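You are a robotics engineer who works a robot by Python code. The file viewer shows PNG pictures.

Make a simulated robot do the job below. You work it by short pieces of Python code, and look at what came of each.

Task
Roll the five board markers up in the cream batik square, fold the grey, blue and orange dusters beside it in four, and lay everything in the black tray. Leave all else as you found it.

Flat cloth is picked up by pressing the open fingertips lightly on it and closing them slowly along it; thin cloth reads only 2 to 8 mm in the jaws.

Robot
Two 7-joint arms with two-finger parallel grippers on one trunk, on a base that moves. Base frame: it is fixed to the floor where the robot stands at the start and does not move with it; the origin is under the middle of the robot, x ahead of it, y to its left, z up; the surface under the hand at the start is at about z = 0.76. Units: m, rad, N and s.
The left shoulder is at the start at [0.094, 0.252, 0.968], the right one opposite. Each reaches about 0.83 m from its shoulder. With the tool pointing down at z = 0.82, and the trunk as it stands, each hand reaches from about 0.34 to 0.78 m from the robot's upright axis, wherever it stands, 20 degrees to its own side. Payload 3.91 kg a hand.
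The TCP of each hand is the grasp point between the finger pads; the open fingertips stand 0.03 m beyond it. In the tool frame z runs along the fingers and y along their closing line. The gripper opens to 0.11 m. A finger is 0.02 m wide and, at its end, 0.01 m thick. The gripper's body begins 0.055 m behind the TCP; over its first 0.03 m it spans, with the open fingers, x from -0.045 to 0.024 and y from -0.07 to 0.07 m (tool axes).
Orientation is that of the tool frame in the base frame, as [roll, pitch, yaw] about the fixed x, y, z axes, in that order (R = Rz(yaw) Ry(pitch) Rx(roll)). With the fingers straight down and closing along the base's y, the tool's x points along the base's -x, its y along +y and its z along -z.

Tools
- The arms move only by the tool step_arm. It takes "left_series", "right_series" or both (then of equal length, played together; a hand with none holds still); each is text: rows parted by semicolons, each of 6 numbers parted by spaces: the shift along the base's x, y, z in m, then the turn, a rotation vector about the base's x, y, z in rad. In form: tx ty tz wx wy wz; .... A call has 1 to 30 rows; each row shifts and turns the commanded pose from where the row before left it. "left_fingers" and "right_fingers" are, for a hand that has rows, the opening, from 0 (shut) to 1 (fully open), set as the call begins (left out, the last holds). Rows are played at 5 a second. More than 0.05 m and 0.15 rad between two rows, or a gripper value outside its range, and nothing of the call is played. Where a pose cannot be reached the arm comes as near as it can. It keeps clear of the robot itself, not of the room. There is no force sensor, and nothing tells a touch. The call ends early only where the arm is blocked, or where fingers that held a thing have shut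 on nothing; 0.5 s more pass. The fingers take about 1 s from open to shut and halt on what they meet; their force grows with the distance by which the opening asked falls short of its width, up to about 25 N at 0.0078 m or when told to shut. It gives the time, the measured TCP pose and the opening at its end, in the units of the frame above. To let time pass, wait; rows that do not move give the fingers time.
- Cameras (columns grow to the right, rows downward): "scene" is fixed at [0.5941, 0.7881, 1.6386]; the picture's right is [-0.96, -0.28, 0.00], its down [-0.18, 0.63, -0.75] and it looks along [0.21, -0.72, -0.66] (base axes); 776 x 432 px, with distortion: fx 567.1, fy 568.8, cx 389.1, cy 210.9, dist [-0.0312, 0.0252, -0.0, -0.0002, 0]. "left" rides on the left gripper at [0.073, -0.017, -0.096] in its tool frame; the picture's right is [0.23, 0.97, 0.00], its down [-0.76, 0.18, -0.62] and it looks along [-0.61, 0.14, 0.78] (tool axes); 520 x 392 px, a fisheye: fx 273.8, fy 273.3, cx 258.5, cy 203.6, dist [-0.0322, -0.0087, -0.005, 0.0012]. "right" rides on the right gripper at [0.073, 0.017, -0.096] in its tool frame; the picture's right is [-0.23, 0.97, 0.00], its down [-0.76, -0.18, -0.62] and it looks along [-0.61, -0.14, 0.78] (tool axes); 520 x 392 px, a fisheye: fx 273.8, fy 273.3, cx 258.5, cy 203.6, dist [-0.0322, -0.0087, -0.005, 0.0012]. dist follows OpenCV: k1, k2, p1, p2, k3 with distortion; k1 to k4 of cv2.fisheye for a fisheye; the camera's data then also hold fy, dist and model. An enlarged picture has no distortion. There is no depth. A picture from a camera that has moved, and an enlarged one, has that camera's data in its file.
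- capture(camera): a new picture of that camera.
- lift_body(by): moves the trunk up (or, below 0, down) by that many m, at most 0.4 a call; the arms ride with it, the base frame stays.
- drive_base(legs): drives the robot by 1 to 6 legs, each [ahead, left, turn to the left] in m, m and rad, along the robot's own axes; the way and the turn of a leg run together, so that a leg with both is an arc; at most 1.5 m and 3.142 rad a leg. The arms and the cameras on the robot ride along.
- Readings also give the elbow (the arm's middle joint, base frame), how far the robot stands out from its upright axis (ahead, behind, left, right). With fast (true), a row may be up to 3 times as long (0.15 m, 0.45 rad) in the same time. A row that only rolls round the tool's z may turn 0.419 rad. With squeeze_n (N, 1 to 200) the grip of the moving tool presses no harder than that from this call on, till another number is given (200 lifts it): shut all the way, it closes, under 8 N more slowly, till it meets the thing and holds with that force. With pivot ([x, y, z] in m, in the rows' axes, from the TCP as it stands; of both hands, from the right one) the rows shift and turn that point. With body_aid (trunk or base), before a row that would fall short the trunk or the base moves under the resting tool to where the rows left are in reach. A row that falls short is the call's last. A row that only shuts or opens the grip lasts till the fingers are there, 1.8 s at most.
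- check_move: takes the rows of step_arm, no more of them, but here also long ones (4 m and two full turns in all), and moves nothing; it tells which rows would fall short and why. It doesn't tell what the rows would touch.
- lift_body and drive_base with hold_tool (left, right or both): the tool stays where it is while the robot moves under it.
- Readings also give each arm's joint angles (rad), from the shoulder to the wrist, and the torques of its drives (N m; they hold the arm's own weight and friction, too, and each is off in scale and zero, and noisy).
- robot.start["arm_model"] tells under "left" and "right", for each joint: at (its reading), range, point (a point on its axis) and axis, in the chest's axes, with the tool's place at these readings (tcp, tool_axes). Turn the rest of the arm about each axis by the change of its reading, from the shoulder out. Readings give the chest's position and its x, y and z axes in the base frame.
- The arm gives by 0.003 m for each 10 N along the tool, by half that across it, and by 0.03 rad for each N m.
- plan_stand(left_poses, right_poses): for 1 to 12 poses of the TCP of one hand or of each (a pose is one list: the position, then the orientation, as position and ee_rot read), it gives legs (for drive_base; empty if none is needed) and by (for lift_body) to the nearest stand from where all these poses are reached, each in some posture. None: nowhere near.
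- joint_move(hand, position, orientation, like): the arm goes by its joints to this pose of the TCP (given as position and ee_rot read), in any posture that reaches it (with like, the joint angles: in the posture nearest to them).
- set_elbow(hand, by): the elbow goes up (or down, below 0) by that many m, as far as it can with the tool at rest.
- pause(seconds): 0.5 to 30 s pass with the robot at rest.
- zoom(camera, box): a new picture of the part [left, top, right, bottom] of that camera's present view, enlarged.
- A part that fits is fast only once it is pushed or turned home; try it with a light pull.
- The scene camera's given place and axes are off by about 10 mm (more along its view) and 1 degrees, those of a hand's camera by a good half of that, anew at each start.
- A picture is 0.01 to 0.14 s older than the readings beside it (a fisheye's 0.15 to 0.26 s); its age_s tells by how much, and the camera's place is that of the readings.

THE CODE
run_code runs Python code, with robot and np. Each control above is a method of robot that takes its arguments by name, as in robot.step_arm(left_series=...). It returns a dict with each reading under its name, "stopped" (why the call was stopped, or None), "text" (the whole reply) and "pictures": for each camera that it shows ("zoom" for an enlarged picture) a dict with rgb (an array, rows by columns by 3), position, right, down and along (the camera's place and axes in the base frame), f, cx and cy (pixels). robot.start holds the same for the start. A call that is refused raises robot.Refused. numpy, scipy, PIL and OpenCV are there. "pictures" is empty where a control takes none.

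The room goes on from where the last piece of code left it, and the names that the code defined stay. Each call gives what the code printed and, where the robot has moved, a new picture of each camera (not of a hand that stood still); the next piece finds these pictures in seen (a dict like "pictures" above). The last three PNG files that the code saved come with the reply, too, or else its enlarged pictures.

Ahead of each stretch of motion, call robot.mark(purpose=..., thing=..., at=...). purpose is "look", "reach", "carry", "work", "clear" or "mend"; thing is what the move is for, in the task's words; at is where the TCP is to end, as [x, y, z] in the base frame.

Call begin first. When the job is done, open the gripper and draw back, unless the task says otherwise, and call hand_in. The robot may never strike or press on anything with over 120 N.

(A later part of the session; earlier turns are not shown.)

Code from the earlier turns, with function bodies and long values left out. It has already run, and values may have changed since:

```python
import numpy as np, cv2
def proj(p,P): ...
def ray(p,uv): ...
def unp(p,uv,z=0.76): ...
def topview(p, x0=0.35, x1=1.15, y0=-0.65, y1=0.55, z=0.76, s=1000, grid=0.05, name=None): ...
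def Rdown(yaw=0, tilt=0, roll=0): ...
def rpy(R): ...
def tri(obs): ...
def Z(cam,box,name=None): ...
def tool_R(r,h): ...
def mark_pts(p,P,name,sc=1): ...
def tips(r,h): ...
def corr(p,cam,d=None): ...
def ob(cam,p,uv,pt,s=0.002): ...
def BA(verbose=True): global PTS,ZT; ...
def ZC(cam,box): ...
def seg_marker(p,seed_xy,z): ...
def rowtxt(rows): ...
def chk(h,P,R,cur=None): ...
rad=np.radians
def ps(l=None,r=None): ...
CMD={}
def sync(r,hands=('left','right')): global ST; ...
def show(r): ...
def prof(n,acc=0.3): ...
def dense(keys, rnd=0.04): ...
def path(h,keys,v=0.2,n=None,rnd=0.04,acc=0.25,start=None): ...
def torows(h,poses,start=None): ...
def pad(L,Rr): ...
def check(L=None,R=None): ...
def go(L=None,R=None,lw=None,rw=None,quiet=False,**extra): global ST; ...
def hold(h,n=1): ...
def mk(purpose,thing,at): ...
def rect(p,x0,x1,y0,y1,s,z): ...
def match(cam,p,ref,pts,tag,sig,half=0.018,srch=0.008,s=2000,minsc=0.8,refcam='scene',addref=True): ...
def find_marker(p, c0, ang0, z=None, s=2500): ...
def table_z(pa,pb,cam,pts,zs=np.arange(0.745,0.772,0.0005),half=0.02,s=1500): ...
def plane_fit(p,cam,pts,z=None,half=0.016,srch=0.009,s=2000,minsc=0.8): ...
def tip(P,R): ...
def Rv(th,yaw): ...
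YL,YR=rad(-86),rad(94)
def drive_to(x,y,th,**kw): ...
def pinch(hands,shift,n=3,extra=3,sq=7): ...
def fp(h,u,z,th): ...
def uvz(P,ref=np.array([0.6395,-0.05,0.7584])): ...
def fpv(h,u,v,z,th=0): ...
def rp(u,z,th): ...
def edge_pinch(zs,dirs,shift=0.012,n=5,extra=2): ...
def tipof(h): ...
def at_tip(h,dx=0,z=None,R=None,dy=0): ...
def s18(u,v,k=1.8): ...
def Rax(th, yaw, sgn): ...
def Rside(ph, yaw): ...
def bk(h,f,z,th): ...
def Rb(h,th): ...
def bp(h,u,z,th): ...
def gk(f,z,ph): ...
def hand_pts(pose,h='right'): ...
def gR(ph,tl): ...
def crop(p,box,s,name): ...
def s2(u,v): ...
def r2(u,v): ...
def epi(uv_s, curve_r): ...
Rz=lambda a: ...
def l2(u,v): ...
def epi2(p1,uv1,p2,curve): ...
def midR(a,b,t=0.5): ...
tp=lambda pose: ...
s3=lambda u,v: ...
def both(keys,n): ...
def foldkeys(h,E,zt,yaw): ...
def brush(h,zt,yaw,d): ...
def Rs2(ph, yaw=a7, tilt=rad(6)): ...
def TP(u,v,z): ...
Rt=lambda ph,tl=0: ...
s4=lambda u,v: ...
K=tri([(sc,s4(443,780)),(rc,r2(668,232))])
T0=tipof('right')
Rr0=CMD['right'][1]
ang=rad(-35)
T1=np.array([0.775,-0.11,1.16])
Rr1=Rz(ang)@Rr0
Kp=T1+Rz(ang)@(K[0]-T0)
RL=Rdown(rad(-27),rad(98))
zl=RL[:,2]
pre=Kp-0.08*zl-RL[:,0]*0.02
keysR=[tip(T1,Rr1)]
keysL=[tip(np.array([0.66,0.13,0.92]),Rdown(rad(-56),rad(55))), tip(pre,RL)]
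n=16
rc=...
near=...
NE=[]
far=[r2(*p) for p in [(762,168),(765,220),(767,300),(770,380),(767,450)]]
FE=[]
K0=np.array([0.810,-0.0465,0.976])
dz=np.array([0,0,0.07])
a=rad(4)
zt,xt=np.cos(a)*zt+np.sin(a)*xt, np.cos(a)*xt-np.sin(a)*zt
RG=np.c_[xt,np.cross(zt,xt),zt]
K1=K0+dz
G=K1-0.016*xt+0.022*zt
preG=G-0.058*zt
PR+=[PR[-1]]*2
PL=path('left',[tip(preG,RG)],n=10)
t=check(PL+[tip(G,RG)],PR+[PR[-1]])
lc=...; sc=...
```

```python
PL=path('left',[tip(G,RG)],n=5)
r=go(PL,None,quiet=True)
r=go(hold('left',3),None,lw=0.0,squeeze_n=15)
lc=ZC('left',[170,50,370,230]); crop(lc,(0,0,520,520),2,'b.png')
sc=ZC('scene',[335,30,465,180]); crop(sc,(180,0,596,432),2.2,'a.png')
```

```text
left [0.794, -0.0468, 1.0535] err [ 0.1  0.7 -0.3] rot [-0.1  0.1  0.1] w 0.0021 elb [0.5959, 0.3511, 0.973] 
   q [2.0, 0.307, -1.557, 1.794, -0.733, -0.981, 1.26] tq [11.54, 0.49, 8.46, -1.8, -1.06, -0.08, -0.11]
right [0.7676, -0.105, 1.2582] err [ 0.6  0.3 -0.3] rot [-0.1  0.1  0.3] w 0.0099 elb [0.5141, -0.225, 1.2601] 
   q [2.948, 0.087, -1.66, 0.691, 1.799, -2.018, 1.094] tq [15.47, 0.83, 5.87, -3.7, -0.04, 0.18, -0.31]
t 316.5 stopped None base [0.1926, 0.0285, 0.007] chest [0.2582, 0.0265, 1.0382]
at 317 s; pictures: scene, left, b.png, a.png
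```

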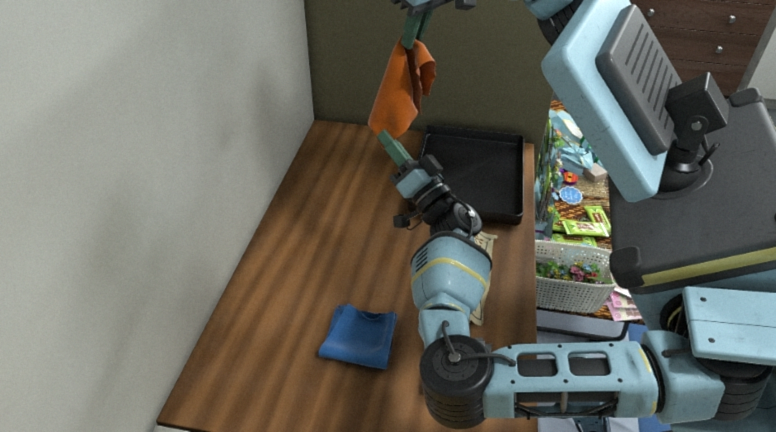

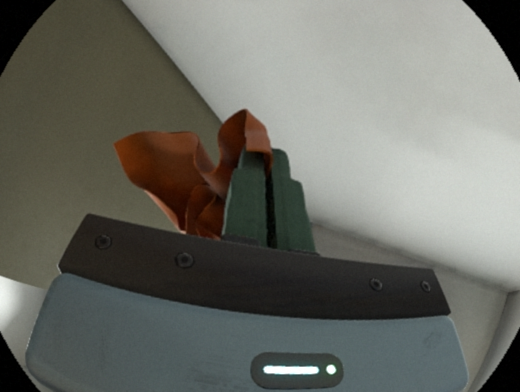

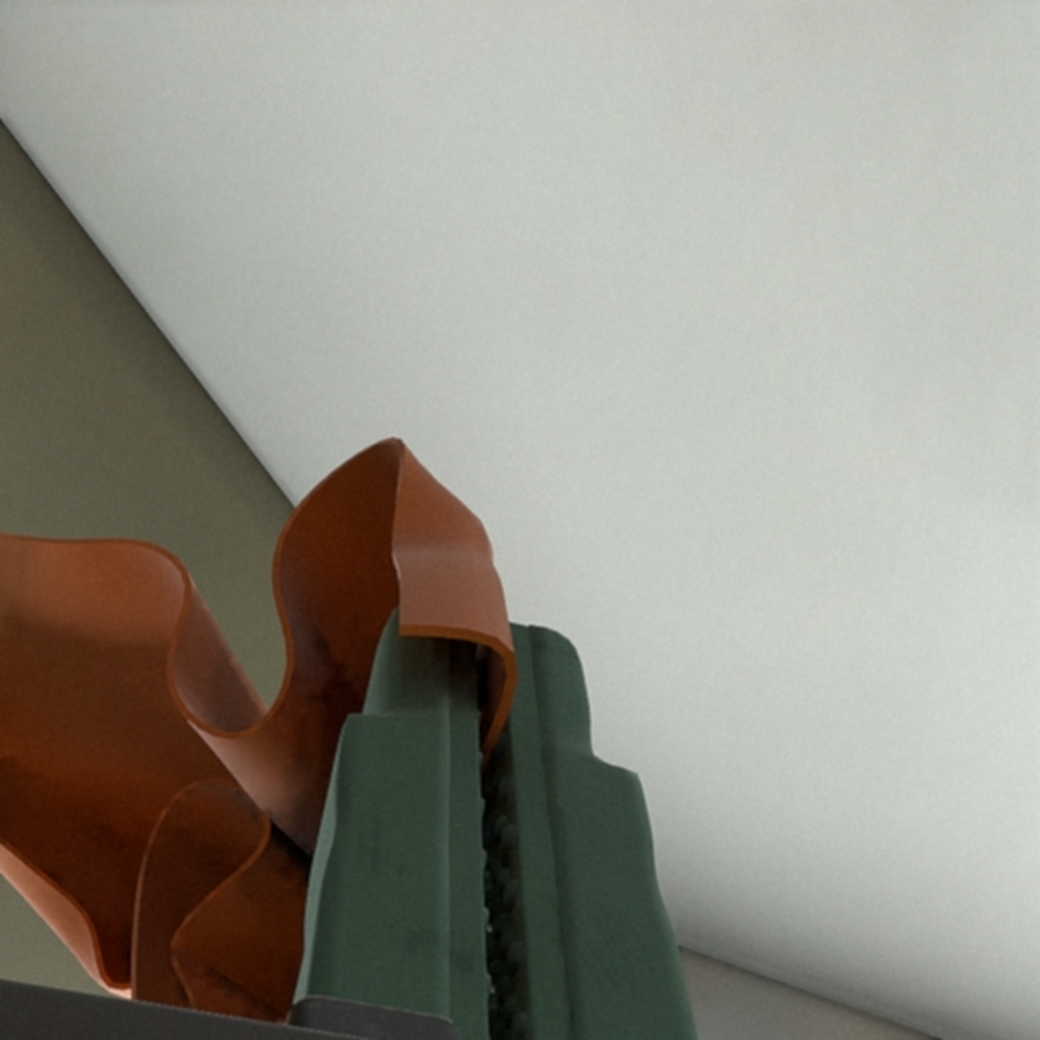

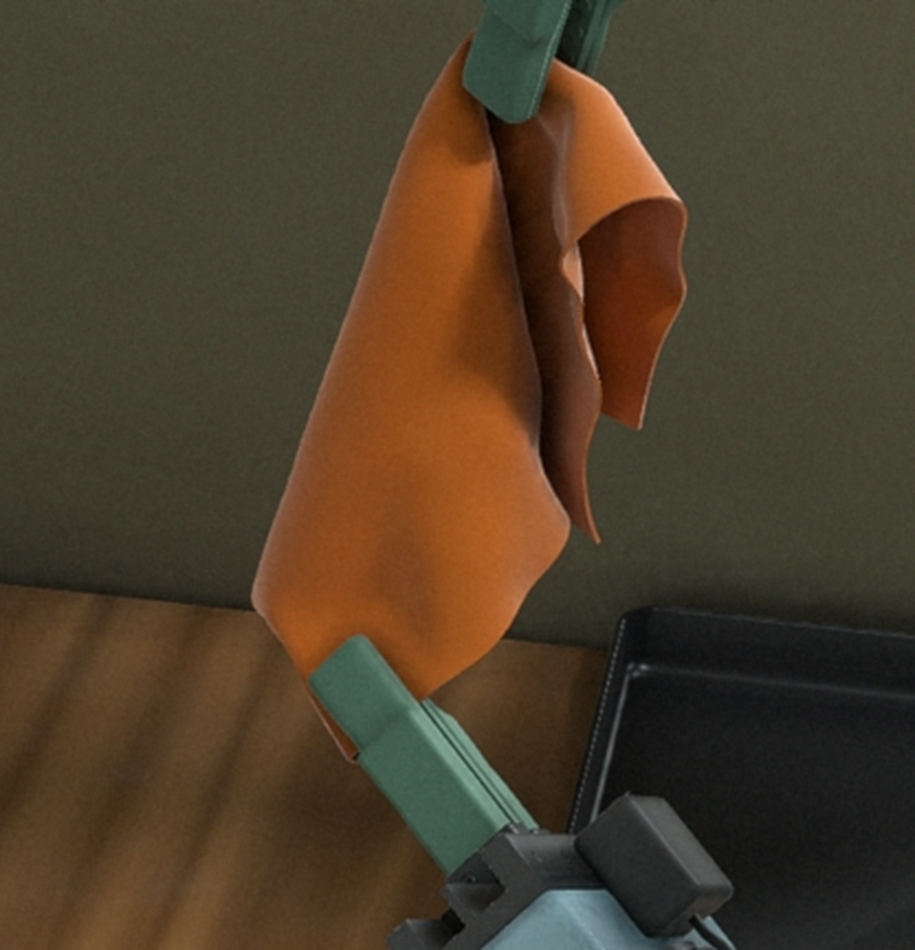

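```python
LE=np.array([0.775,0.02,1.12]); RLe=Rv(rad(-20),YL)
kL=[tip(np.array([0.805,-0.015,1.08]),Rdown(rad(-60),rad(70))), tip(np.array([0.79,0.008,1.105]),midR(Rdown(rad(-60),rad(70)),RLe,0.5)), tip(LE,RLe)]
kR=[tip(np.array([0.775,-0.13,1.15]),Rdown(rad(0),rad(22))), tip(np.array([0.775,-0.135,1.05]),Rdown(rad(30),rad(30)))]
PL=path('left',kL,n=20); PR=path('right',kR,n=20)
print([round(np.linalg.norm(tp(a)-tp(b)),3) for a,b in zip(PL,PR)])
t=check(PL,PR); print(t)
if 'every row' in t:
    mk('mend','orange duster',list(PL[-1][0]))
    r=go(PL,PR)
    kR=[tip(np.array([0.755,-0.15,1.075]),Rdown(rad(35),rad(36))), tip(np.array([0.71,-0.15,1.0]),Rdown(rad(50),rad(65)))]
    PR=hold('right',2)+path('right',kR,n=10)
    t=check(None,PR); print(t)
    if 'every row' in t:
        r=go(None,PR,rw=0.04)
        robot.pause(seconds=3.0)
        sc=ZC('scene',[335,110,465,260]); crop(sc,(180,0,596,432),2.2,'a.png')
        lc=ZC('left',[150,20,390,260]); crop(lc,(0,0,520,520),2,'b.png')
        rc=ZC('right',[130,10,390,260]); crop(rc,(0,0,520,520),2,'c.png')
```

```text
[np.float64(0.173), np.float64(0.17), np.float64(0.164), np.float64(0.158), np.float64(0.152), np.float64(0.147), np.float64(0.143), np.float64(0.14), np.float64(0.139), np.float64(0.137), np.float64(0.134), np.float64(0.134), np.float64(0.136), np.float64(0.141), np.float64(0.146), np.float64(0.152), np.float64(0.158), np.float64(0.164), np.float64(0.169), np.float64(0.17)]
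every row is in reach
left [0.7642, 0.0194, 1.1473] err [-0.6  0.1 -0.9] rot [ 0.1 -0.3  0. ] w 0.0021 elb [0.5592, 0.26, 1.2002] 
   q [2.705, 0.033, -1.426, 1.065, 1.648, -1.812, -0.456] tq [10.59, 3.5, 6.71, -4.03, -0.53, 0.34, -0.13]
right [0.7617, -0.1424, 1.0777] err [-0.3  0.1  1.7] rot [-0.1  0.1 -0.1] w 0.0101 elb [0.5169, -0.4289, 1.1349] 
   q [2.58, 0.744, -1.461, 1.735, 1.682, -1.442, 0.522] tq [14.28, -3.56, 9.94, -3.74, -0.09, 0.45, -0.32]
t 322.0 stopped None base [0.1926, 0.0286, 0.007] chest [0.2583, 0.0265, 1.0374]
every row is in reach
left [0.7644, 0.0195, 1.1472] err [-0.4  0.2 -1. ] rot [ 0.  -0.2 -0. ] w 0.0021 elb [0.5592, 0.26, 1.2002] 
   q [2.705, 0.033, -1.426, 1.063, 1.648, -1.812, -0.454] tq [10.74, 2.78, 5.79, -4.61, -0.47, 0.3, -0.17]
right [0.6918, -0.1706, 1.014] err [-0.7  0.2  1.3] rot [0.1 0.  0. ] w 0.0403 elb [0.3909, -0.539, 1.0379] 
   q [2.224, 1.306, -1.388, 2.279, 1.552, -0.614, 0.202] tq [9.01, -2.09, 9.82, -2.7, 0.09, 0.89, -0.37]
t 325.1 stopped None base [0.1926, 0.0286, 0.007] chest [0.2584, 0.0263, 1.0372]
at 329 s; pictures: scene, right, left, a.png, b.png, c.png
```

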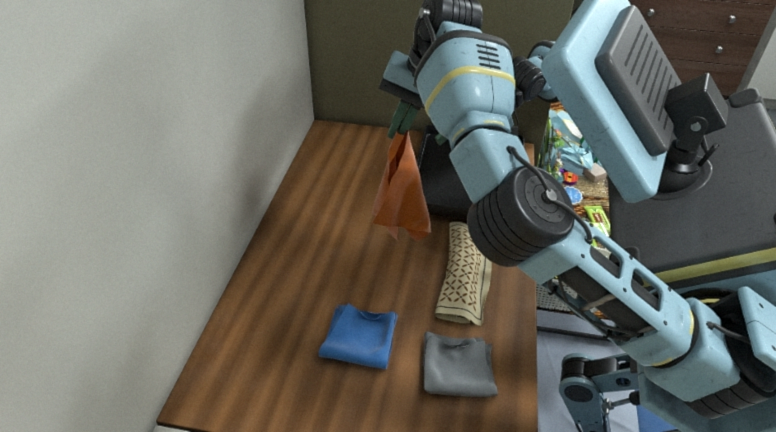

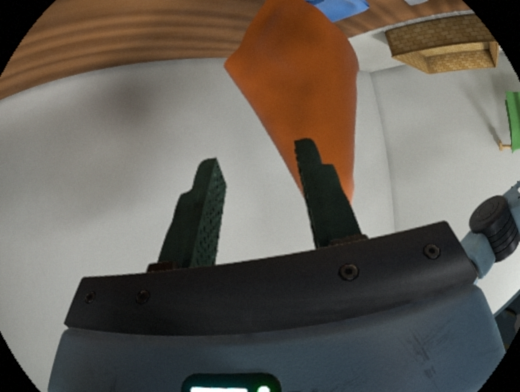

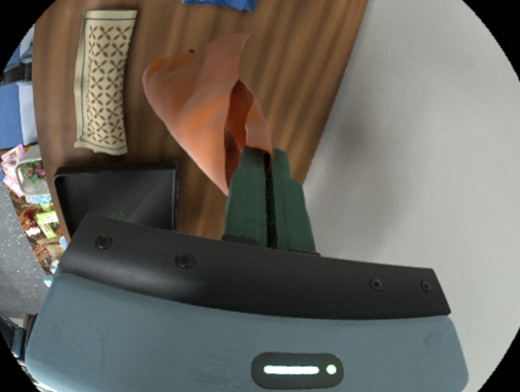

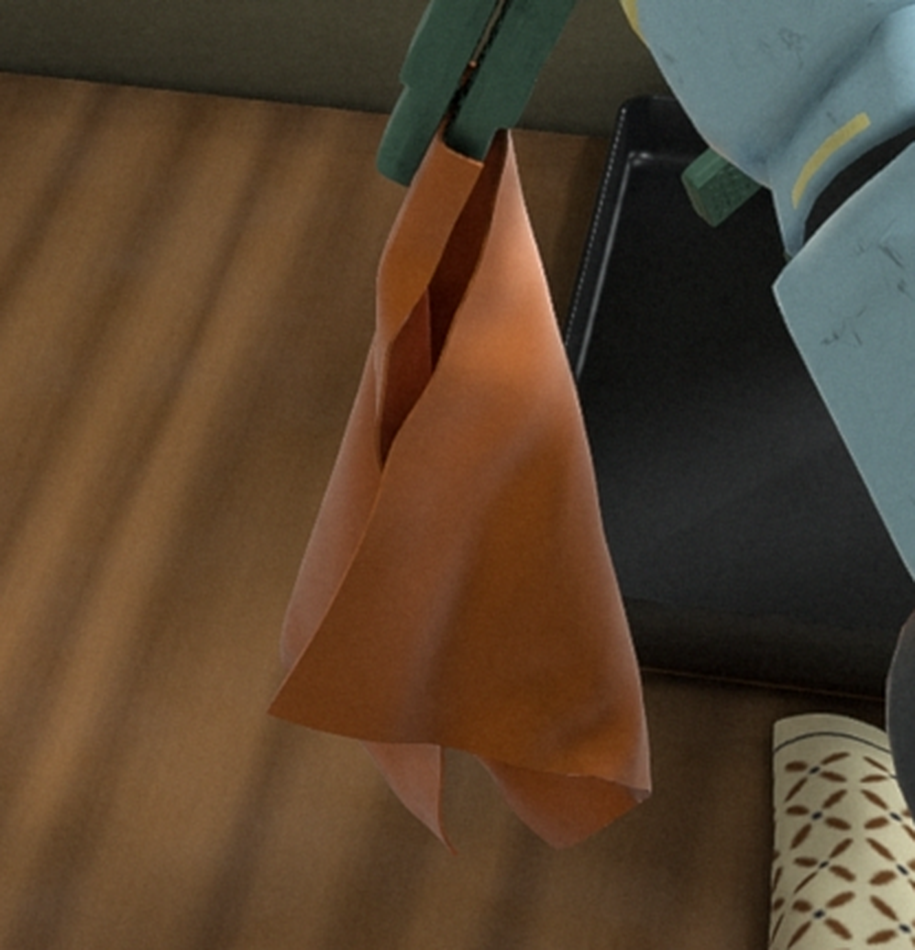

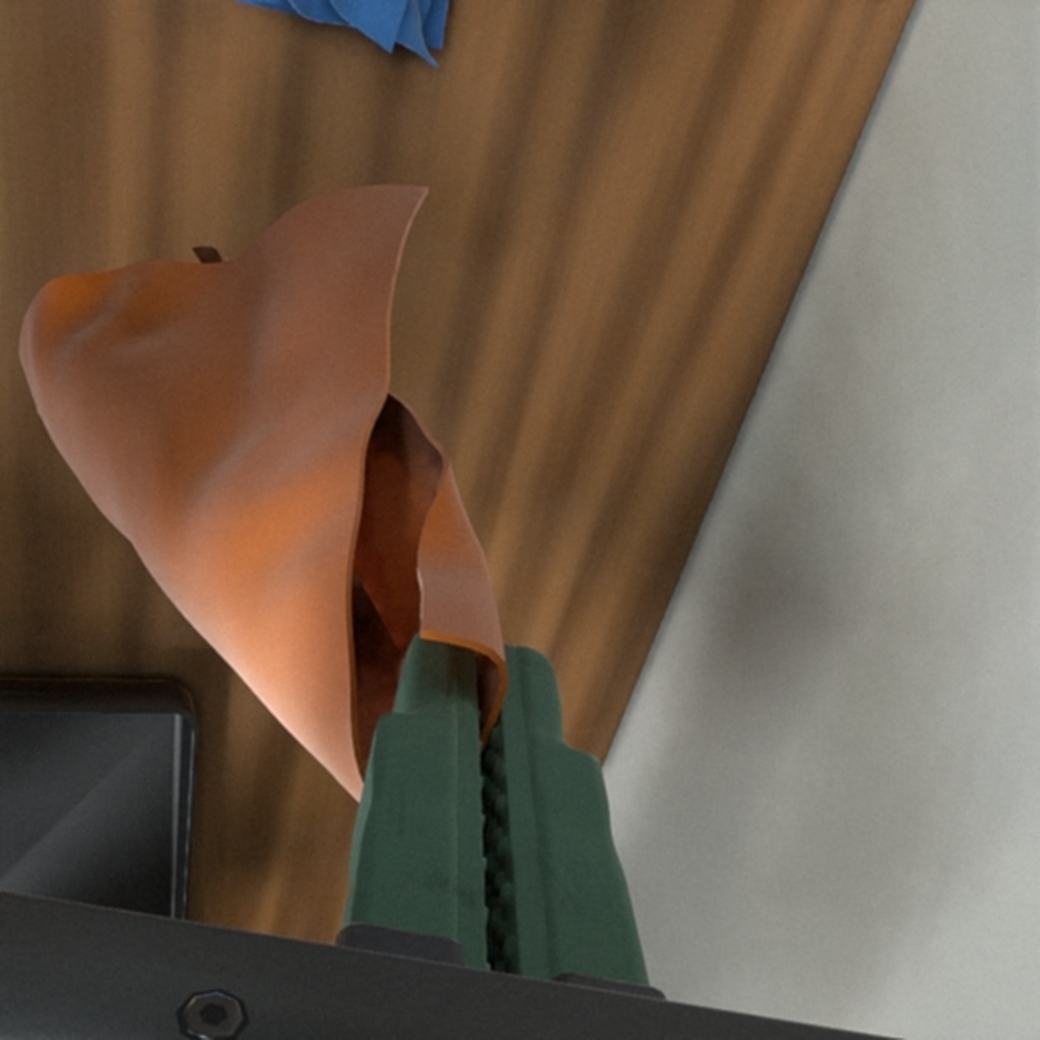

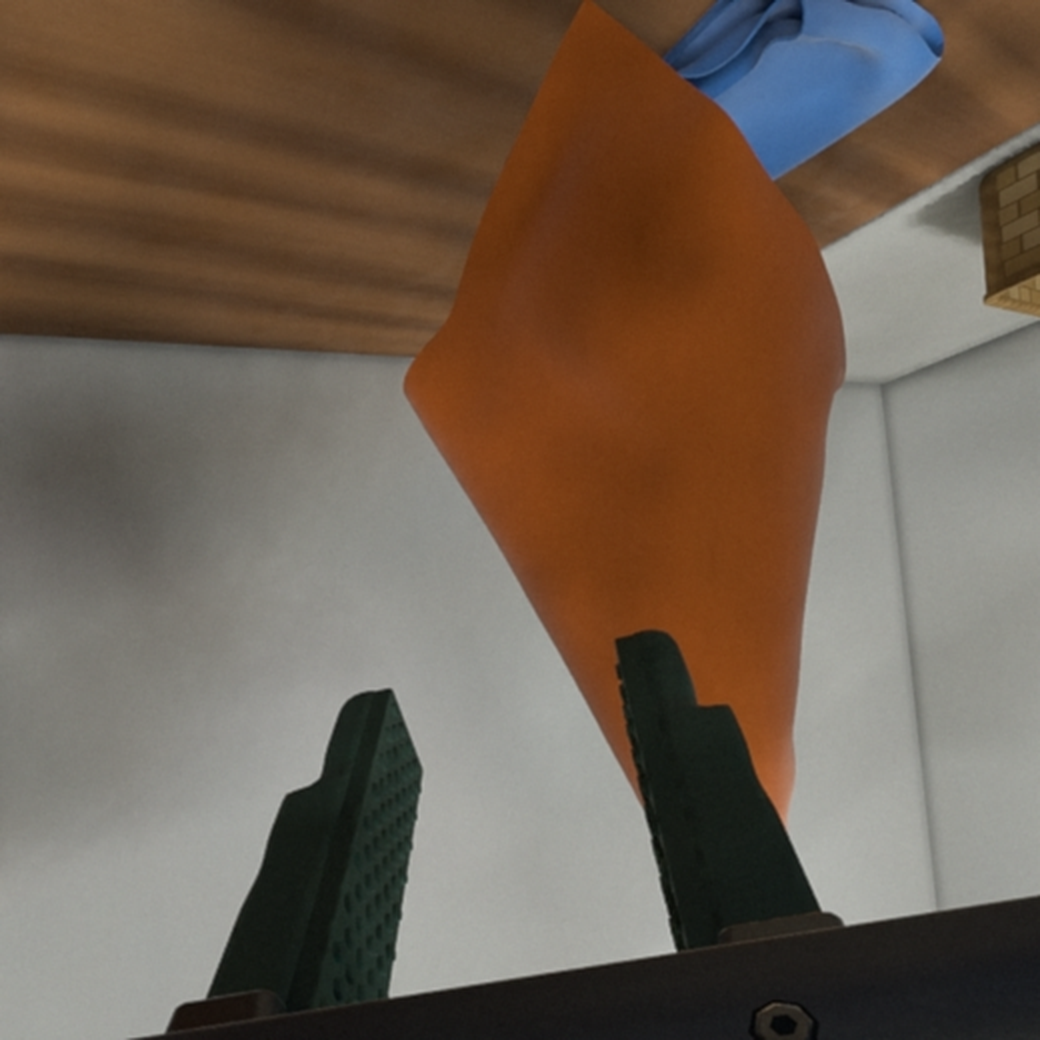

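```python
print('N',tri([(sc,s4(268,713)),(lc,l2(428,187))]), 'M',tri([(sc,s4(457,853)),(lc,l2(195,247))]),'O',tri([(sc,s4(558,848)),(rc,r2(587,0))]))
RB=Rdown(rad(185),rad(-72)); print(np.round(RB,2))
LE=np.array([0.80,-0.01,1.125])
PL=path('left',[tip(LE,RB)],n=16)
t=check(PL,None); print(len(PL),t)
```

```text
N (array([0.799 , 0.0791, 0.9748]), [0.0032, 0.0032]) M (array([0.7534, 0.0412, 0.8985]), [0.0024, 0.0024]) O (array([ 0.7417, -0.0373,  0.8324]), [0.0016, 0.0016])
[[ 0.31  0.09  0.95]
 [ 0.03 -1.    0.08]
 [ 0.95  0.   -0.31]]
16 every row is in reach
at 329 s; pictures: scene
```

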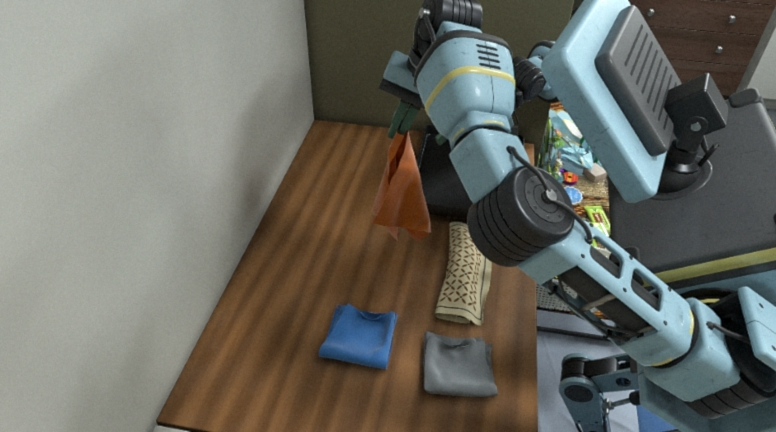

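```python
mk('mend','orange duster',list(PL[-1][0]))
r=go(PL,None)
robot.pause(seconds=3.0)
sc=ZC('scene',[325,100,455,250]); crop(sc,(180,0,596,432),2.2,'a.png')
lc=ZC('left',[130,10,390,260]); crop(lc,(0,0,520,520),2,'b.png')
rc=ZC('right',[130,10,390,260]); crop(rc,(0,0,520,520),2,'c.png')
```

```text
left [0.7708, -0.0116, 1.1333] err [-0.8  0.9 -1. ] rot [-0.2  0.1 -0.1] w 0.0021 elb [0.5629, 0.281, 1.196] 
   q [2.704, 0.096, -1.627, 1.693, 0.848, -1.625, -1.485] tq [9.72, 3.43, 6.77, -5.71, -1.36, 0.18, -0.15]
right [0.692, -0.1703, 1.0141] err [-0.5  0.5  1.4] rot [0.  0.1 0. ] w 0.0403 elb [0.3909, -0.539, 1.0379] 
   q [2.22, 1.304, -1.389, 2.278, 1.55, -0.613, 0.202] tq [9.11, -1.41, 10.07, -2.34, 0.14, 0.85, -0.31]
t 332.1 stopped None base [0.1926, 0.0285, 0.007] chest [0.2582, 0.0266, 1.0384]
at 335 s; pictures: scene, left, a.png, b.png, c.png
```

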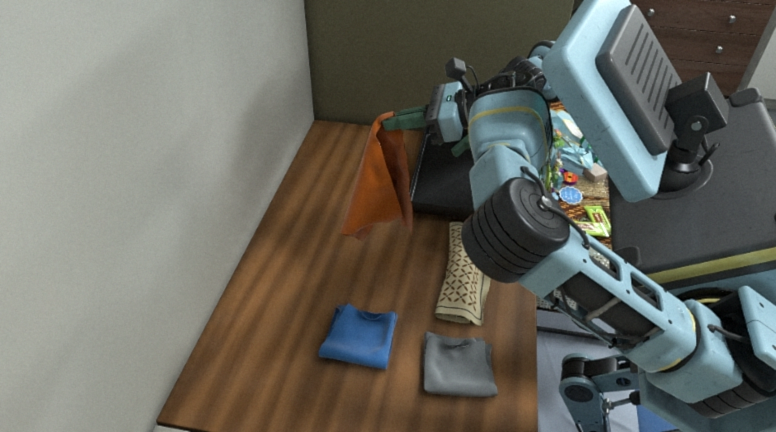

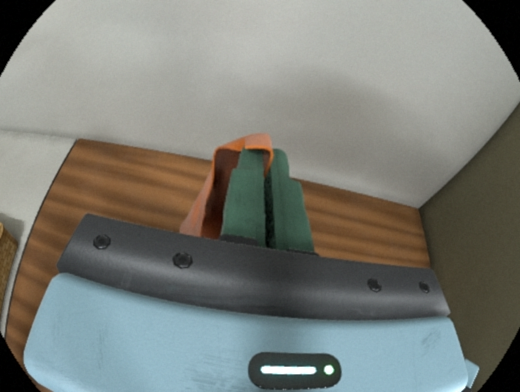

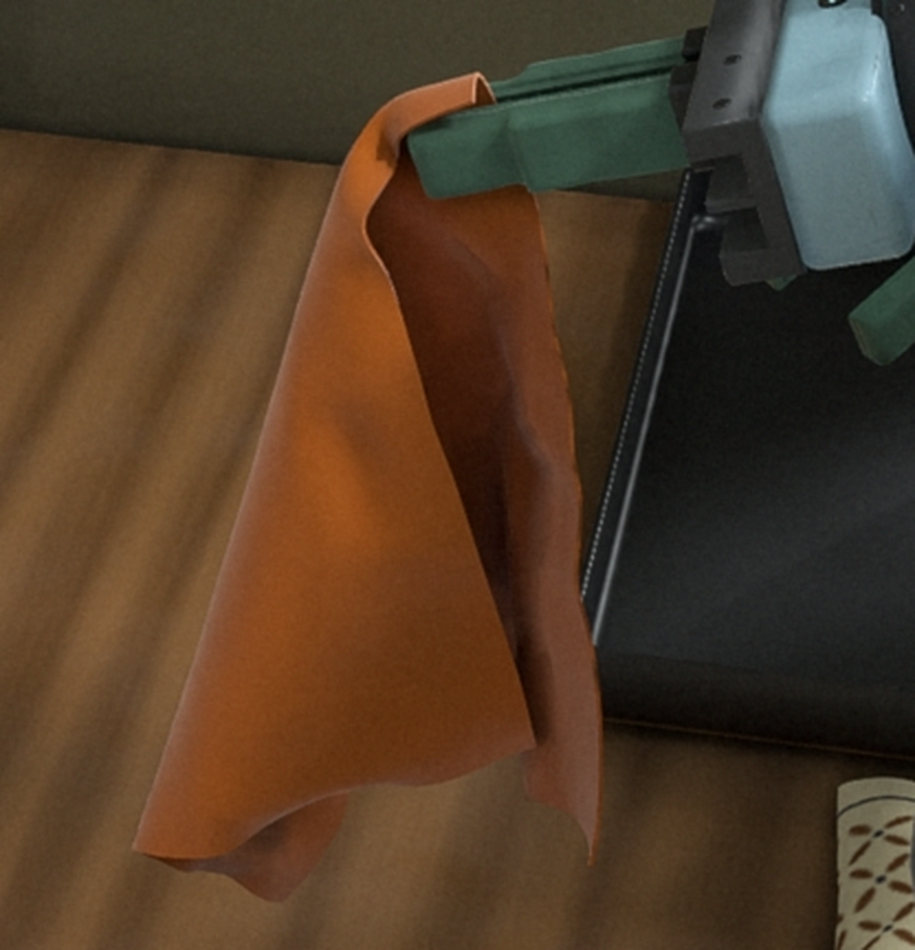

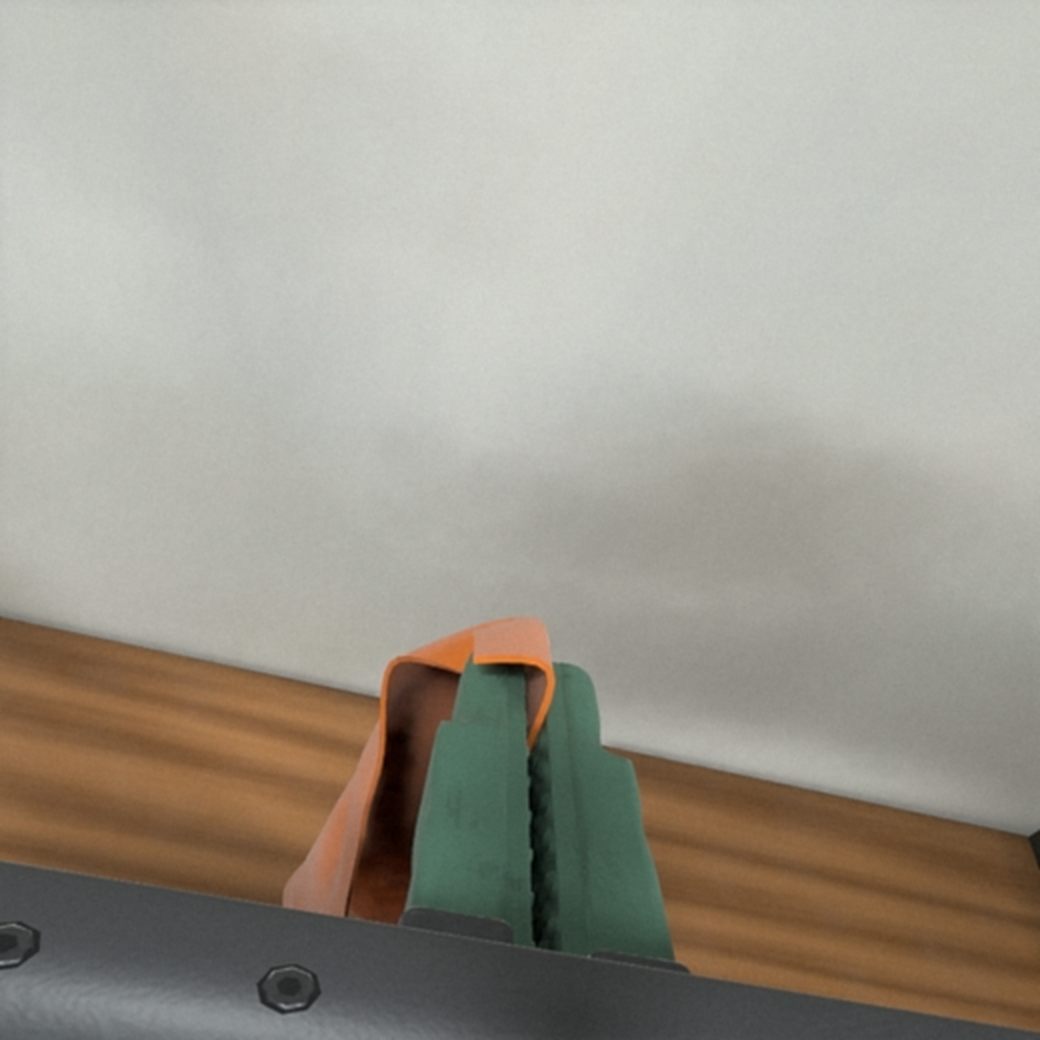

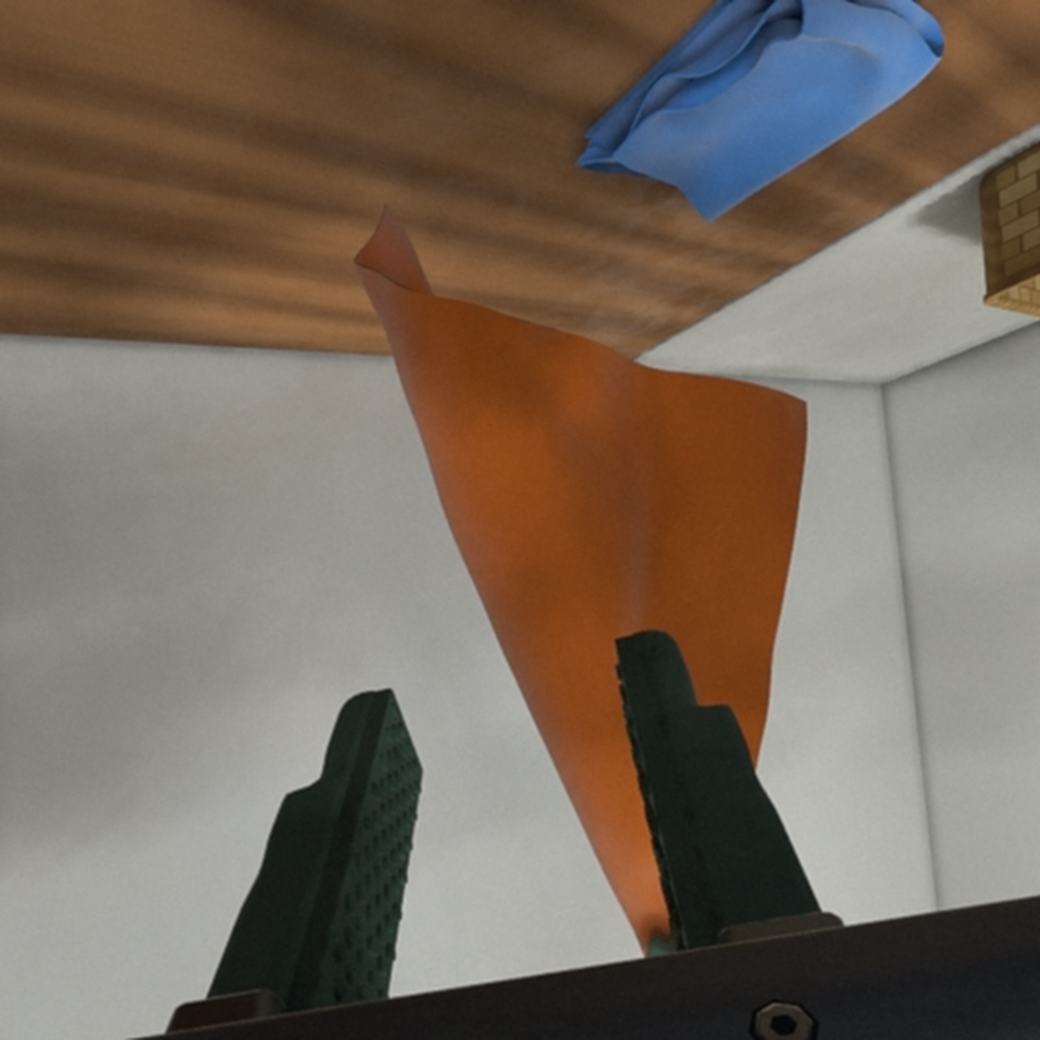

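```python
N=tri([(sc,s4(590,863)),(rc,r2(806,402))]); print('N',N)
print('M?',epi2(sc,s4(535,745),rc,[r2(600,400),r2(806,402),r2(790,560)]))
bot=[r2(*p) for p in [(806,402),(775,390),(740,380),(700,375),(660,370),(635,360),(580,337),(500,310),(435,295)]]
for p in [(585,835),(575,818),(560,808),(545,800),(525,785)]: print('bot',epi2(sc,s4(*p),rc,bot))
ed=[r2(*p) for p in [(806,402),(804,450),(797,520),(785,600),(772,680),(765,730),(755,770)]]
for p in [(598,800),(602,720),(595,650),(583,600),(577,470)]: print('ed',epi2(sc,s4(*p),rc,ed))
o=np.array(sc['position']); d=np.array(ray(sc,s4(535,745))).ravel()
print([ (np.round(o+d*(y-o[1])/d[1],3), round(np.linalg.norm(o+d*(y-o[1])/d[1]-tipof('left')),3)) for y in (0.0,0.02,0.04,0.06)])
```

```text
N (array([0.7357, 0.0463, 0.9308]), [0.0008, 0.0008])
M? (0.0002, array([ 0.7642, -0.0068,  0.9232]), array([325.75, 200.25]))
bot (0.0, array([0.7399, 0.0315, 0.9267]), array([387.5, 195. ]))
bot (0.0, array([0.7453, 0.0207, 0.9225]), array([371.75, 190.5 ]))
bot (0.0, array([0.7513, 0.0142, 0.9193]), array([358. , 188.5]))
bot (0.0, array([0.7571, 0.009 , 0.9165]), array([346., 187.]))
bot (0.0, array([ 0.7657, -0.0012,  0.9115]), array([325.625, 183.25 ]))
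ed (0.0, array([0.7353, 0.0377, 0.947 ]), array([402.05, 223.8 ]))
ed (0.0002, array([0.7369, 0.029 , 0.9696]), array([398.675, 258.25 ]))
ed (0.0002, array([0.7411, 0.0244, 0.9913]), array([393.7, 292. ]))
ed (0.0003, array([0.7453, 0.0223, 1.0063]), array([390.225, 314.   ]))
ed (0.0, array([0.7512, 0.0108, 1.0425]), array([382., 367.]))
[(array([0.763, 0.   , 0.929]), np.float64(0.199)), (array([0.758, 0.02 , 0.948]), np.float64(0.185)), (array([0.754, 0.04 , 0.966]), np.float64(0.173)), (array([0.749, 0.06 , 0.984]), np.float64(0.166))]
at 335 s; pictures: none, as the robot has not moved
```

```python
T0=tipof('left'); Rl0=CMD['left'][1]
for angd,T1,yawR in [(45,np.array([0.83,0.0,1.125]),0),(40,np.array([0.83,0.01,1.125]),0),(35,np.array([0.83,0.02,1.125]),0)]:
    ang=rad(angd); Rl1=Rz(ang)@Rl0
    Np=T1+Rz(ang)@(N[0]-T0)
    RR=Rdown(rad(yawR),rad(74)); pre=Np-0.055*RR[:,2]-0.02*RR[:,0]
    PL=path('left',[tip(T1,Rl1)],n=12)
    PR=path('right',[tip(np.array([0.675,-0.08,0.98]),Rdown(rad(25),rad(70))),tip(pre,RR)],n=12)
    t=check(PL+[PL[-1]],PR+[tip(pre+0.08*RR[:,2],RR)]); print(angd,np.round(Np,3),t)
```

```text
45 [ 0.745 -0.006  0.931] left hand would fall short: row 8, 9, 10, 11, 12, 13 (row 8: the arm would meet the robot's body; short by 0.006 m and 0.122 rad; no clear posture reaches the last pose from here; it does with the base 0.0 m ahead and -0.1 to the left; it does with the tool turned by [-0.105, -0.122, -0.506] rad about the base axes; with body_aid the robot looks for a place from which the rows are in reach)
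right hand would fall short: row 4, 5, 6, 7, 8, 9, 10, 11, 12 (row 4: joint 4 at its end (1 is at the shoulder); short by 0.004 m and 0.017 rad; another posture of the arm reaches the last pose; with body_aid the robot looks for a place from which the rows are in reach)
40 [0.745 0.012 0.931] left hand would fall short: row 9, 10, 11, 12, 13 (row 9: the arm would meet the robot's body; short by 0.005 m and 0.087 rad; no clear posture reaches the last pose from here; it does with the base 0.0 m ahead and -0.1 to the left; it does with the tool turned by [-0.052, -0.052, -0.244] rad about the base axes; with body_aid the robot looks for a place from which the rows are in reach)
right hand would fall short: row 4, 5, 6, 7, 8, 9, 10, 11, 12 (row 4: joint 4 at its end (1 is at the shoulder); short by 0.004 m and 0.017 rad; another posture of the arm reaches the last pose; with body_aid the robot looks for a place from which the rows are in reach)
35 [0.745 0.029 0.931] left hand would fall short: row 11, 12, 13 (row 11: the arm would meet the robot's body; short by 0.005 m and 0.087 rad; the last pose is in reach with the trunk moved by 0.2 m; with body_aid the robot looks for a place from which the rows are in reach)
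right hand would fall short: row 4, 5, 6, 7, 8, 9, 10, 11, 12 (row 4: joint 4 at its end (1 is at the shoulder); short by 0.004 m and 0.017 rad; another posture of the arm reaches the last pose; with body_aid the robot looks for a place from which the rows are in reach)
at 335 s; pictures: scene
```

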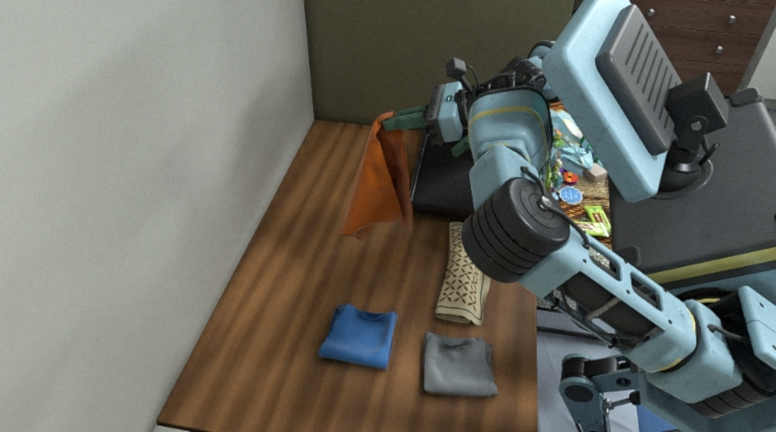

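```python
import re
def short(t):
    return 'OK' if 'every row' in t else ' | '.join(re.findall(r'(\w+ hand would fall short: row \d+)[^(]*\((row \d+: [^;]*)',t) and [a+' '+b for a,b in re.findall(r'(\w+ hand would fall short: row \d+)[^(]*\((row \d+: [^;]*)',t)] or [t[:200]])
for angd,T1,yawR in [(40,[0.88,0.08,1.125],0),(35,[0.88,0.08,1.125],-5),(30,[0.88,0.06,1.125],-5),(30,[0.90,0.03,1.125],-10),(40,[0.90,0.10,1.125],0),(25,[0.89,0.02,1.125],-15)]:
    T1=np.array(T1); ang=rad(angd); Rl1=Rz(ang)@Rl0
    Np=T1+Rz(ang)@(N[0]-T0)
    RR=Rdown(rad(yawR),rad(74)); pre=Np-0.05*RR[:,2]-0.02*RR[:,0]
    PL=path('left',[tip(T1,Rl1)],n=14)
    PR=path('right',[tip(np.array([0.725,-0.05,0.98]),Rdown(rad(25),rad(70))),tip(pre,RR)],n=14)
    t=check(PL+[PL[-1]],PR+[tip(pre+0.075*RR[:,2],RR)]); print(angd,T1,np.round(Np,3),short(t))
```

```text
40 [0.88  0.08  1.125] [0.795 0.082 0.931] OK
35 [0.88  0.08  1.125] [0.795 0.089 0.931] OK
30 [0.88  0.06  1.125] [0.796 0.077 0.931] OK
30 [0.9   0.03  1.125] [0.816 0.047 0.931] left hand would fall short: row 12 row 12: the arm would meet the robot's body
40 [0.9   0.1   1.125] [0.815 0.102 0.931] OK
25 [0.89  0.02  1.125] [0.808 0.044 0.931] left hand would fall short: row 14 row 14: the arm would meet the robot's body
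at 335 s; pictures: scene
```

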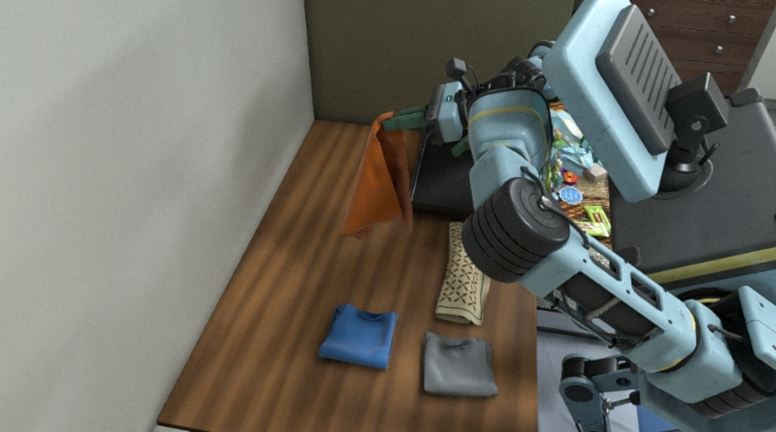

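```python
T1=np.array([0.88,0.08,1.125]); ang=rad(40); Rl1=Rz(ang)@Rl0
Np=T1+Rz(ang)@(N[0]-T0)
RR=Rdown(rad(-3),rad(74)); pre=Np-0.055*RR[:,2]-0.02*RR[:,0]
PL=path('left',[tip(T1,Rl1)],n=13); PL+=[PL[-1]]*2
PR=path('right',[tip(np.array([0.72,-0.05,0.98]),Rdown(rad(25),rad(70))),tip(pre,RR)],n=15)
t=check(PL,PR); print(short(t))
if 'every row' in t:
    mk('mend','orange duster',list(PR[-1][0]))
    r=go(PL,PR,rw=0.044)
    robot.pause(seconds=3.0)
    sc=ZC('scene',[270,120,400,270]); crop(sc,(180,0,596,432),2.2,'a.png')
    rc=ZC('right',[140,20,380,250]); crop(rc,(0,0,520,520),2,'c.png')
    print(np.array(proj(rc,Np))*2)
```

```text
OK
left [0.8586, 0.0597, 1.133] err [-1.2 -0.1 -1.3] rot [ 0.1 -0.3 -0.8] w 0.0021 elb [0.567, 0.1948, 1.1648] 
   q [2.637, -0.166, -1.785, 0.974, 0.855, -1.866, -1.506] tq [12.1, 4.12, 4.79, -5.23, -1.4, 0.05, -0.09]
right [0.7179, 0.0855, 0.9747] err [-0.6 -0.3  1.2] rot [-0.2 -0.  -0.2] w 0.0442 elb [0.608, -0.204, 1.0097] 
   q [2.119, 0.026, -1.525, 1.934, 0.246, -1.963, 1.621] tq [15.09, -2.1, 10.78, -1.31, -0.59, -0.04, -0.36]
t 338.5 stopped None base [0.1926, 0.0285, 0.007] chest [0.2585, 0.0265, 1.0368]
[[491.68769471 468.91088617]]
at 342 s; pictures: scene, right, left, a.png, c.png
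```

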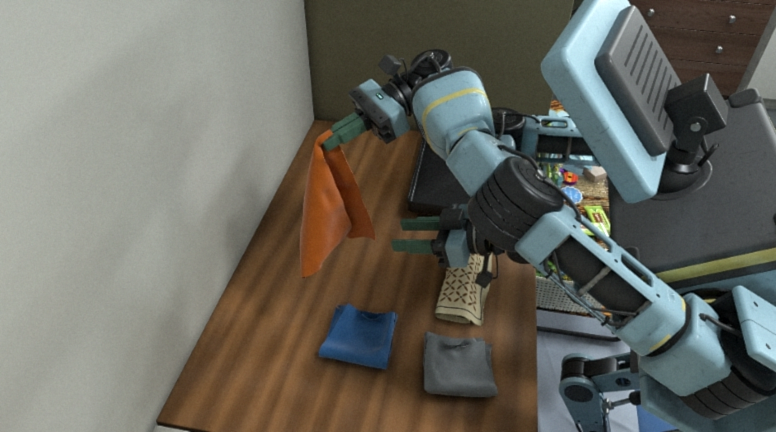

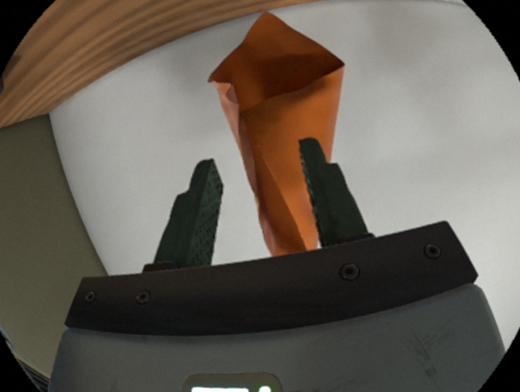

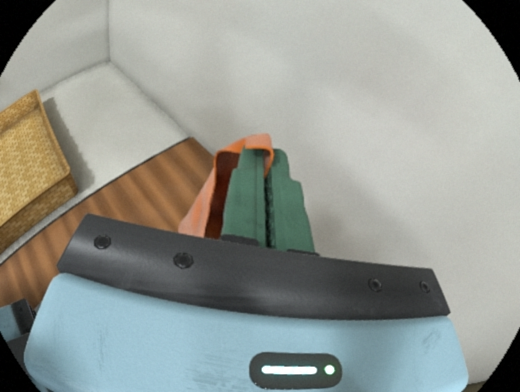

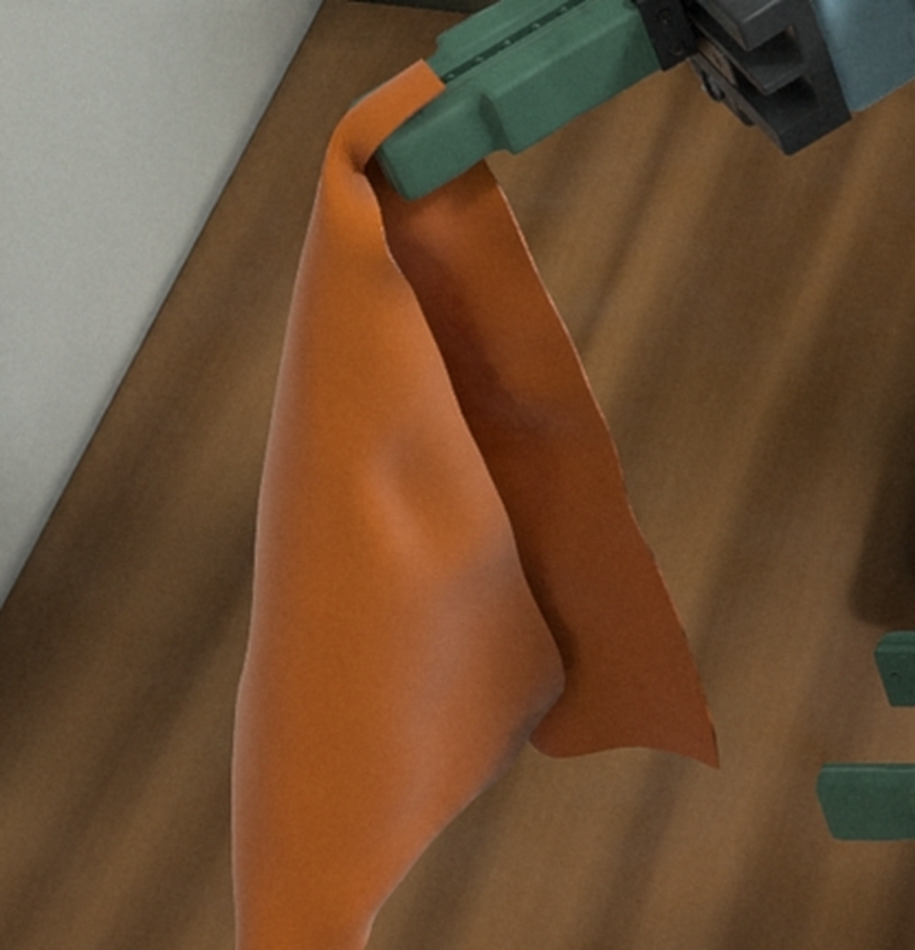

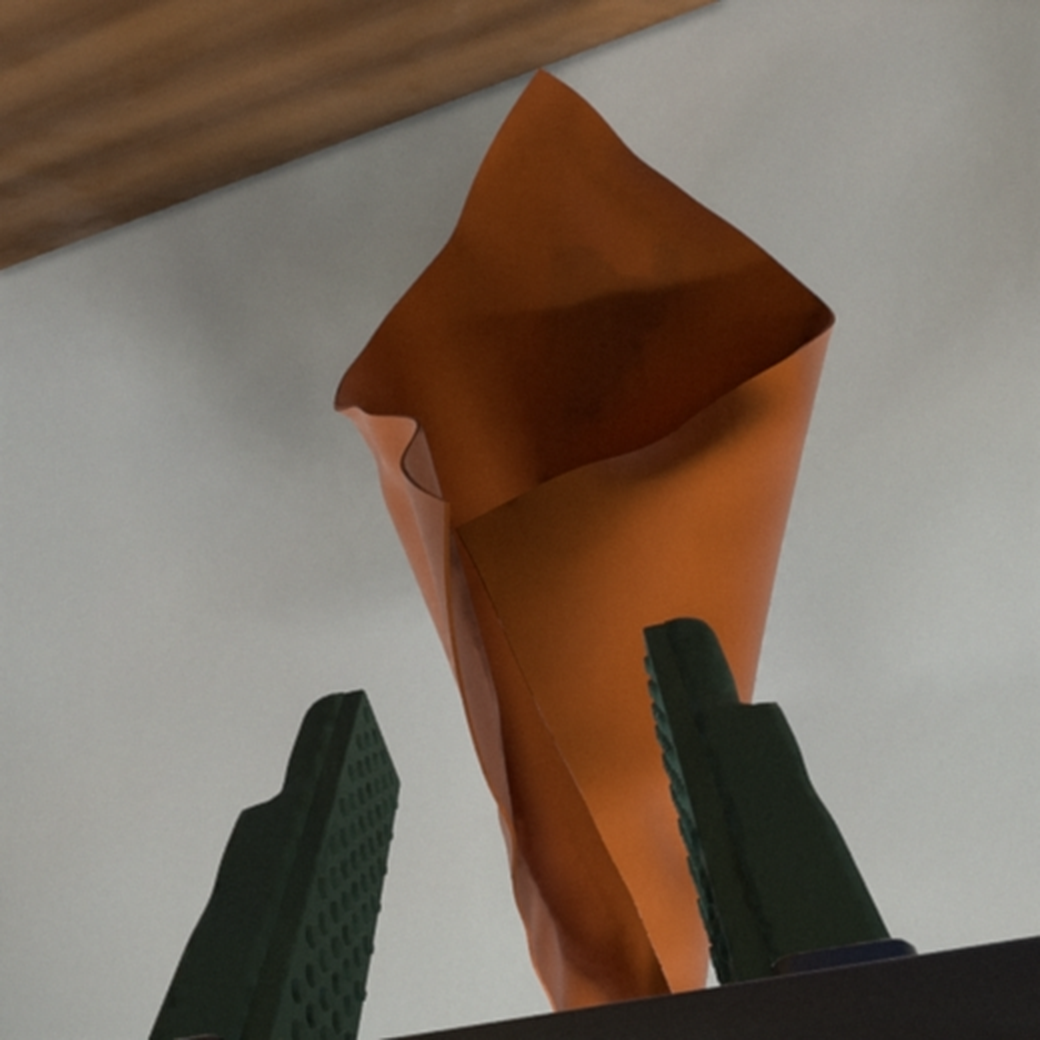

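```python
N2,e=tri([(sc,s4(718,767)),(rc,r2(446,502))]); print('N',N2,e)
print('M',tri([(sc,s4(565,685)),(rc,r2(457,528))]))
bot=[r2(*p) for p in [(446,502),(425,492),(408,478),(403,463),(410,445),(418,430),(412,419),(385,416),(355,407)]]
BE=[epi2(sc,s4(*p),rc,bot) for p in [(680,753),(635,748),(590,755),(555,757)]]; print(BE)
ed=[r2(*p) for p in [(446,502),(448,560),(452,630),(462,700),(480,770),(497,805),(513,870),(530,950)]]
EE=[epi2(sc,s4(*p),rc,ed) for p in [(708,705),(685,635),(650,550)]]; print(EE)
xt=N2-EE[1][1]; xt/=np.linalg.norm(xt)
zt=BE[1][1]-N2; print(zt); zt-=xt*(zt@xt); zt/=np.linalg.norm(zt)
print(np.round(np.c_[xt,np.cross(zt,xt),zt],3)); print(np.round(CMD['right'][1],3))
```

```text
N [0.7932 0.074  0.9325] [0.0033, 0.0033]
M (array([0.8425, 0.0639, 0.9404]), [0.0012, 0.0012])
[(0.0, array([0.8085, 0.0646, 0.9212]), array([206.2 , 220.25])), (0.0, array([0.8225, 0.0634, 0.9185]), array([209., 215.])), (0.0022, array([0.8363, 0.0614, 0.9133]), array([206. , 209.5])), (0.004, array([0.8468, 0.0607, 0.9115]), array([206.45 , 210.325]))]
[(0.0001, array([0.799 , 0.068 , 0.9454]), array([223.95, 278.55])), (0.0001, array([0.8069, 0.0629, 0.966 ]), array([227.5, 325.5])), (0.0001, array([0.8179, 0.0591, 0.9917]), array([236.85, 372.75]))]
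[ 0.0293 -0.0106 -0.014 ]
[[-0.362  0.395  0.844]
 [ 0.293  0.908 -0.299]
 [-0.885  0.139 -0.444]]
[[-0.275  0.052  0.96 ]
 [ 0.014  0.999 -0.05 ]
 [-0.961 -0.    -0.276]]
at 342 s; pictures: none, as the robot has not moved
```

```python
o=np.array(rc['position']); d=np.array(ray(rc,r2(446,502))).ravel(); d/=np.linalg.norm(d)
N3=o+d*((N2-o)@d); print(N3)
RI=np.c_[xt,np.cross(zt,xt),zt]
G=N3-0.020*xt+0.021*zt
for f in (0.7,0.5,0.3):
    RG=midR(CMD['right'][1],RI,f)
    PR=path('right',[tip(G-0.045*RG[:,2],midR(CMD['right'][1],RG,0.7)),tip(G,RG)],n=7)
    t=check(None,PR); print(f,short(t))
    if 'every row' in t: break
if 'every row' in t:
    mk('mend','orange duster',list(PR[-1][0]))
    r=go(None,PR,rw=0.036)
    sc=ZC('scene',[290,160,400,270]); crop(sc,(180,0,596,432),2.2,'a.png')
    rc=ZC('right',[160,50,350,240]); crop(rc,(0,0,520,520),2,'c.png')
```

```text
[0.79274048 0.07163227 0.93470468]
0.7 OK
left [0.8587, 0.0599, 1.1331] err [-1.1  0.1 -1.2] rot [ 0.1 -0.3 -0.8] w 0.0021 elb [0.567, 0.1949, 1.1659] 
   q [2.635, -0.166, -1.785, 0.976, 0.855, -1.866, -1.504] tq [12.02, 4.18, 5.27, -5.15, -1.44, 0.06, -0.05]
right [0.7906, 0.0663, 0.956] err [-0.4 -0.2  1.2] rot [-0.1  0.1 -0. ] w 0.0356 elb [0.6061, -0.195, 0.9948] 
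   q [2.063, 0.0, -1.45, 1.63, 0.283, -1.901, 1.682] tq [16.04, -1.7, 10.36, -0.32, -0.69, 0.12, -0.34]
t 343.3 stopped None base [0.1926, 0.0286, 0.007] chest [0.2584, 0.0266, 1.0376]
at 344 s; pictures: scene, right, a.png, c.png
```

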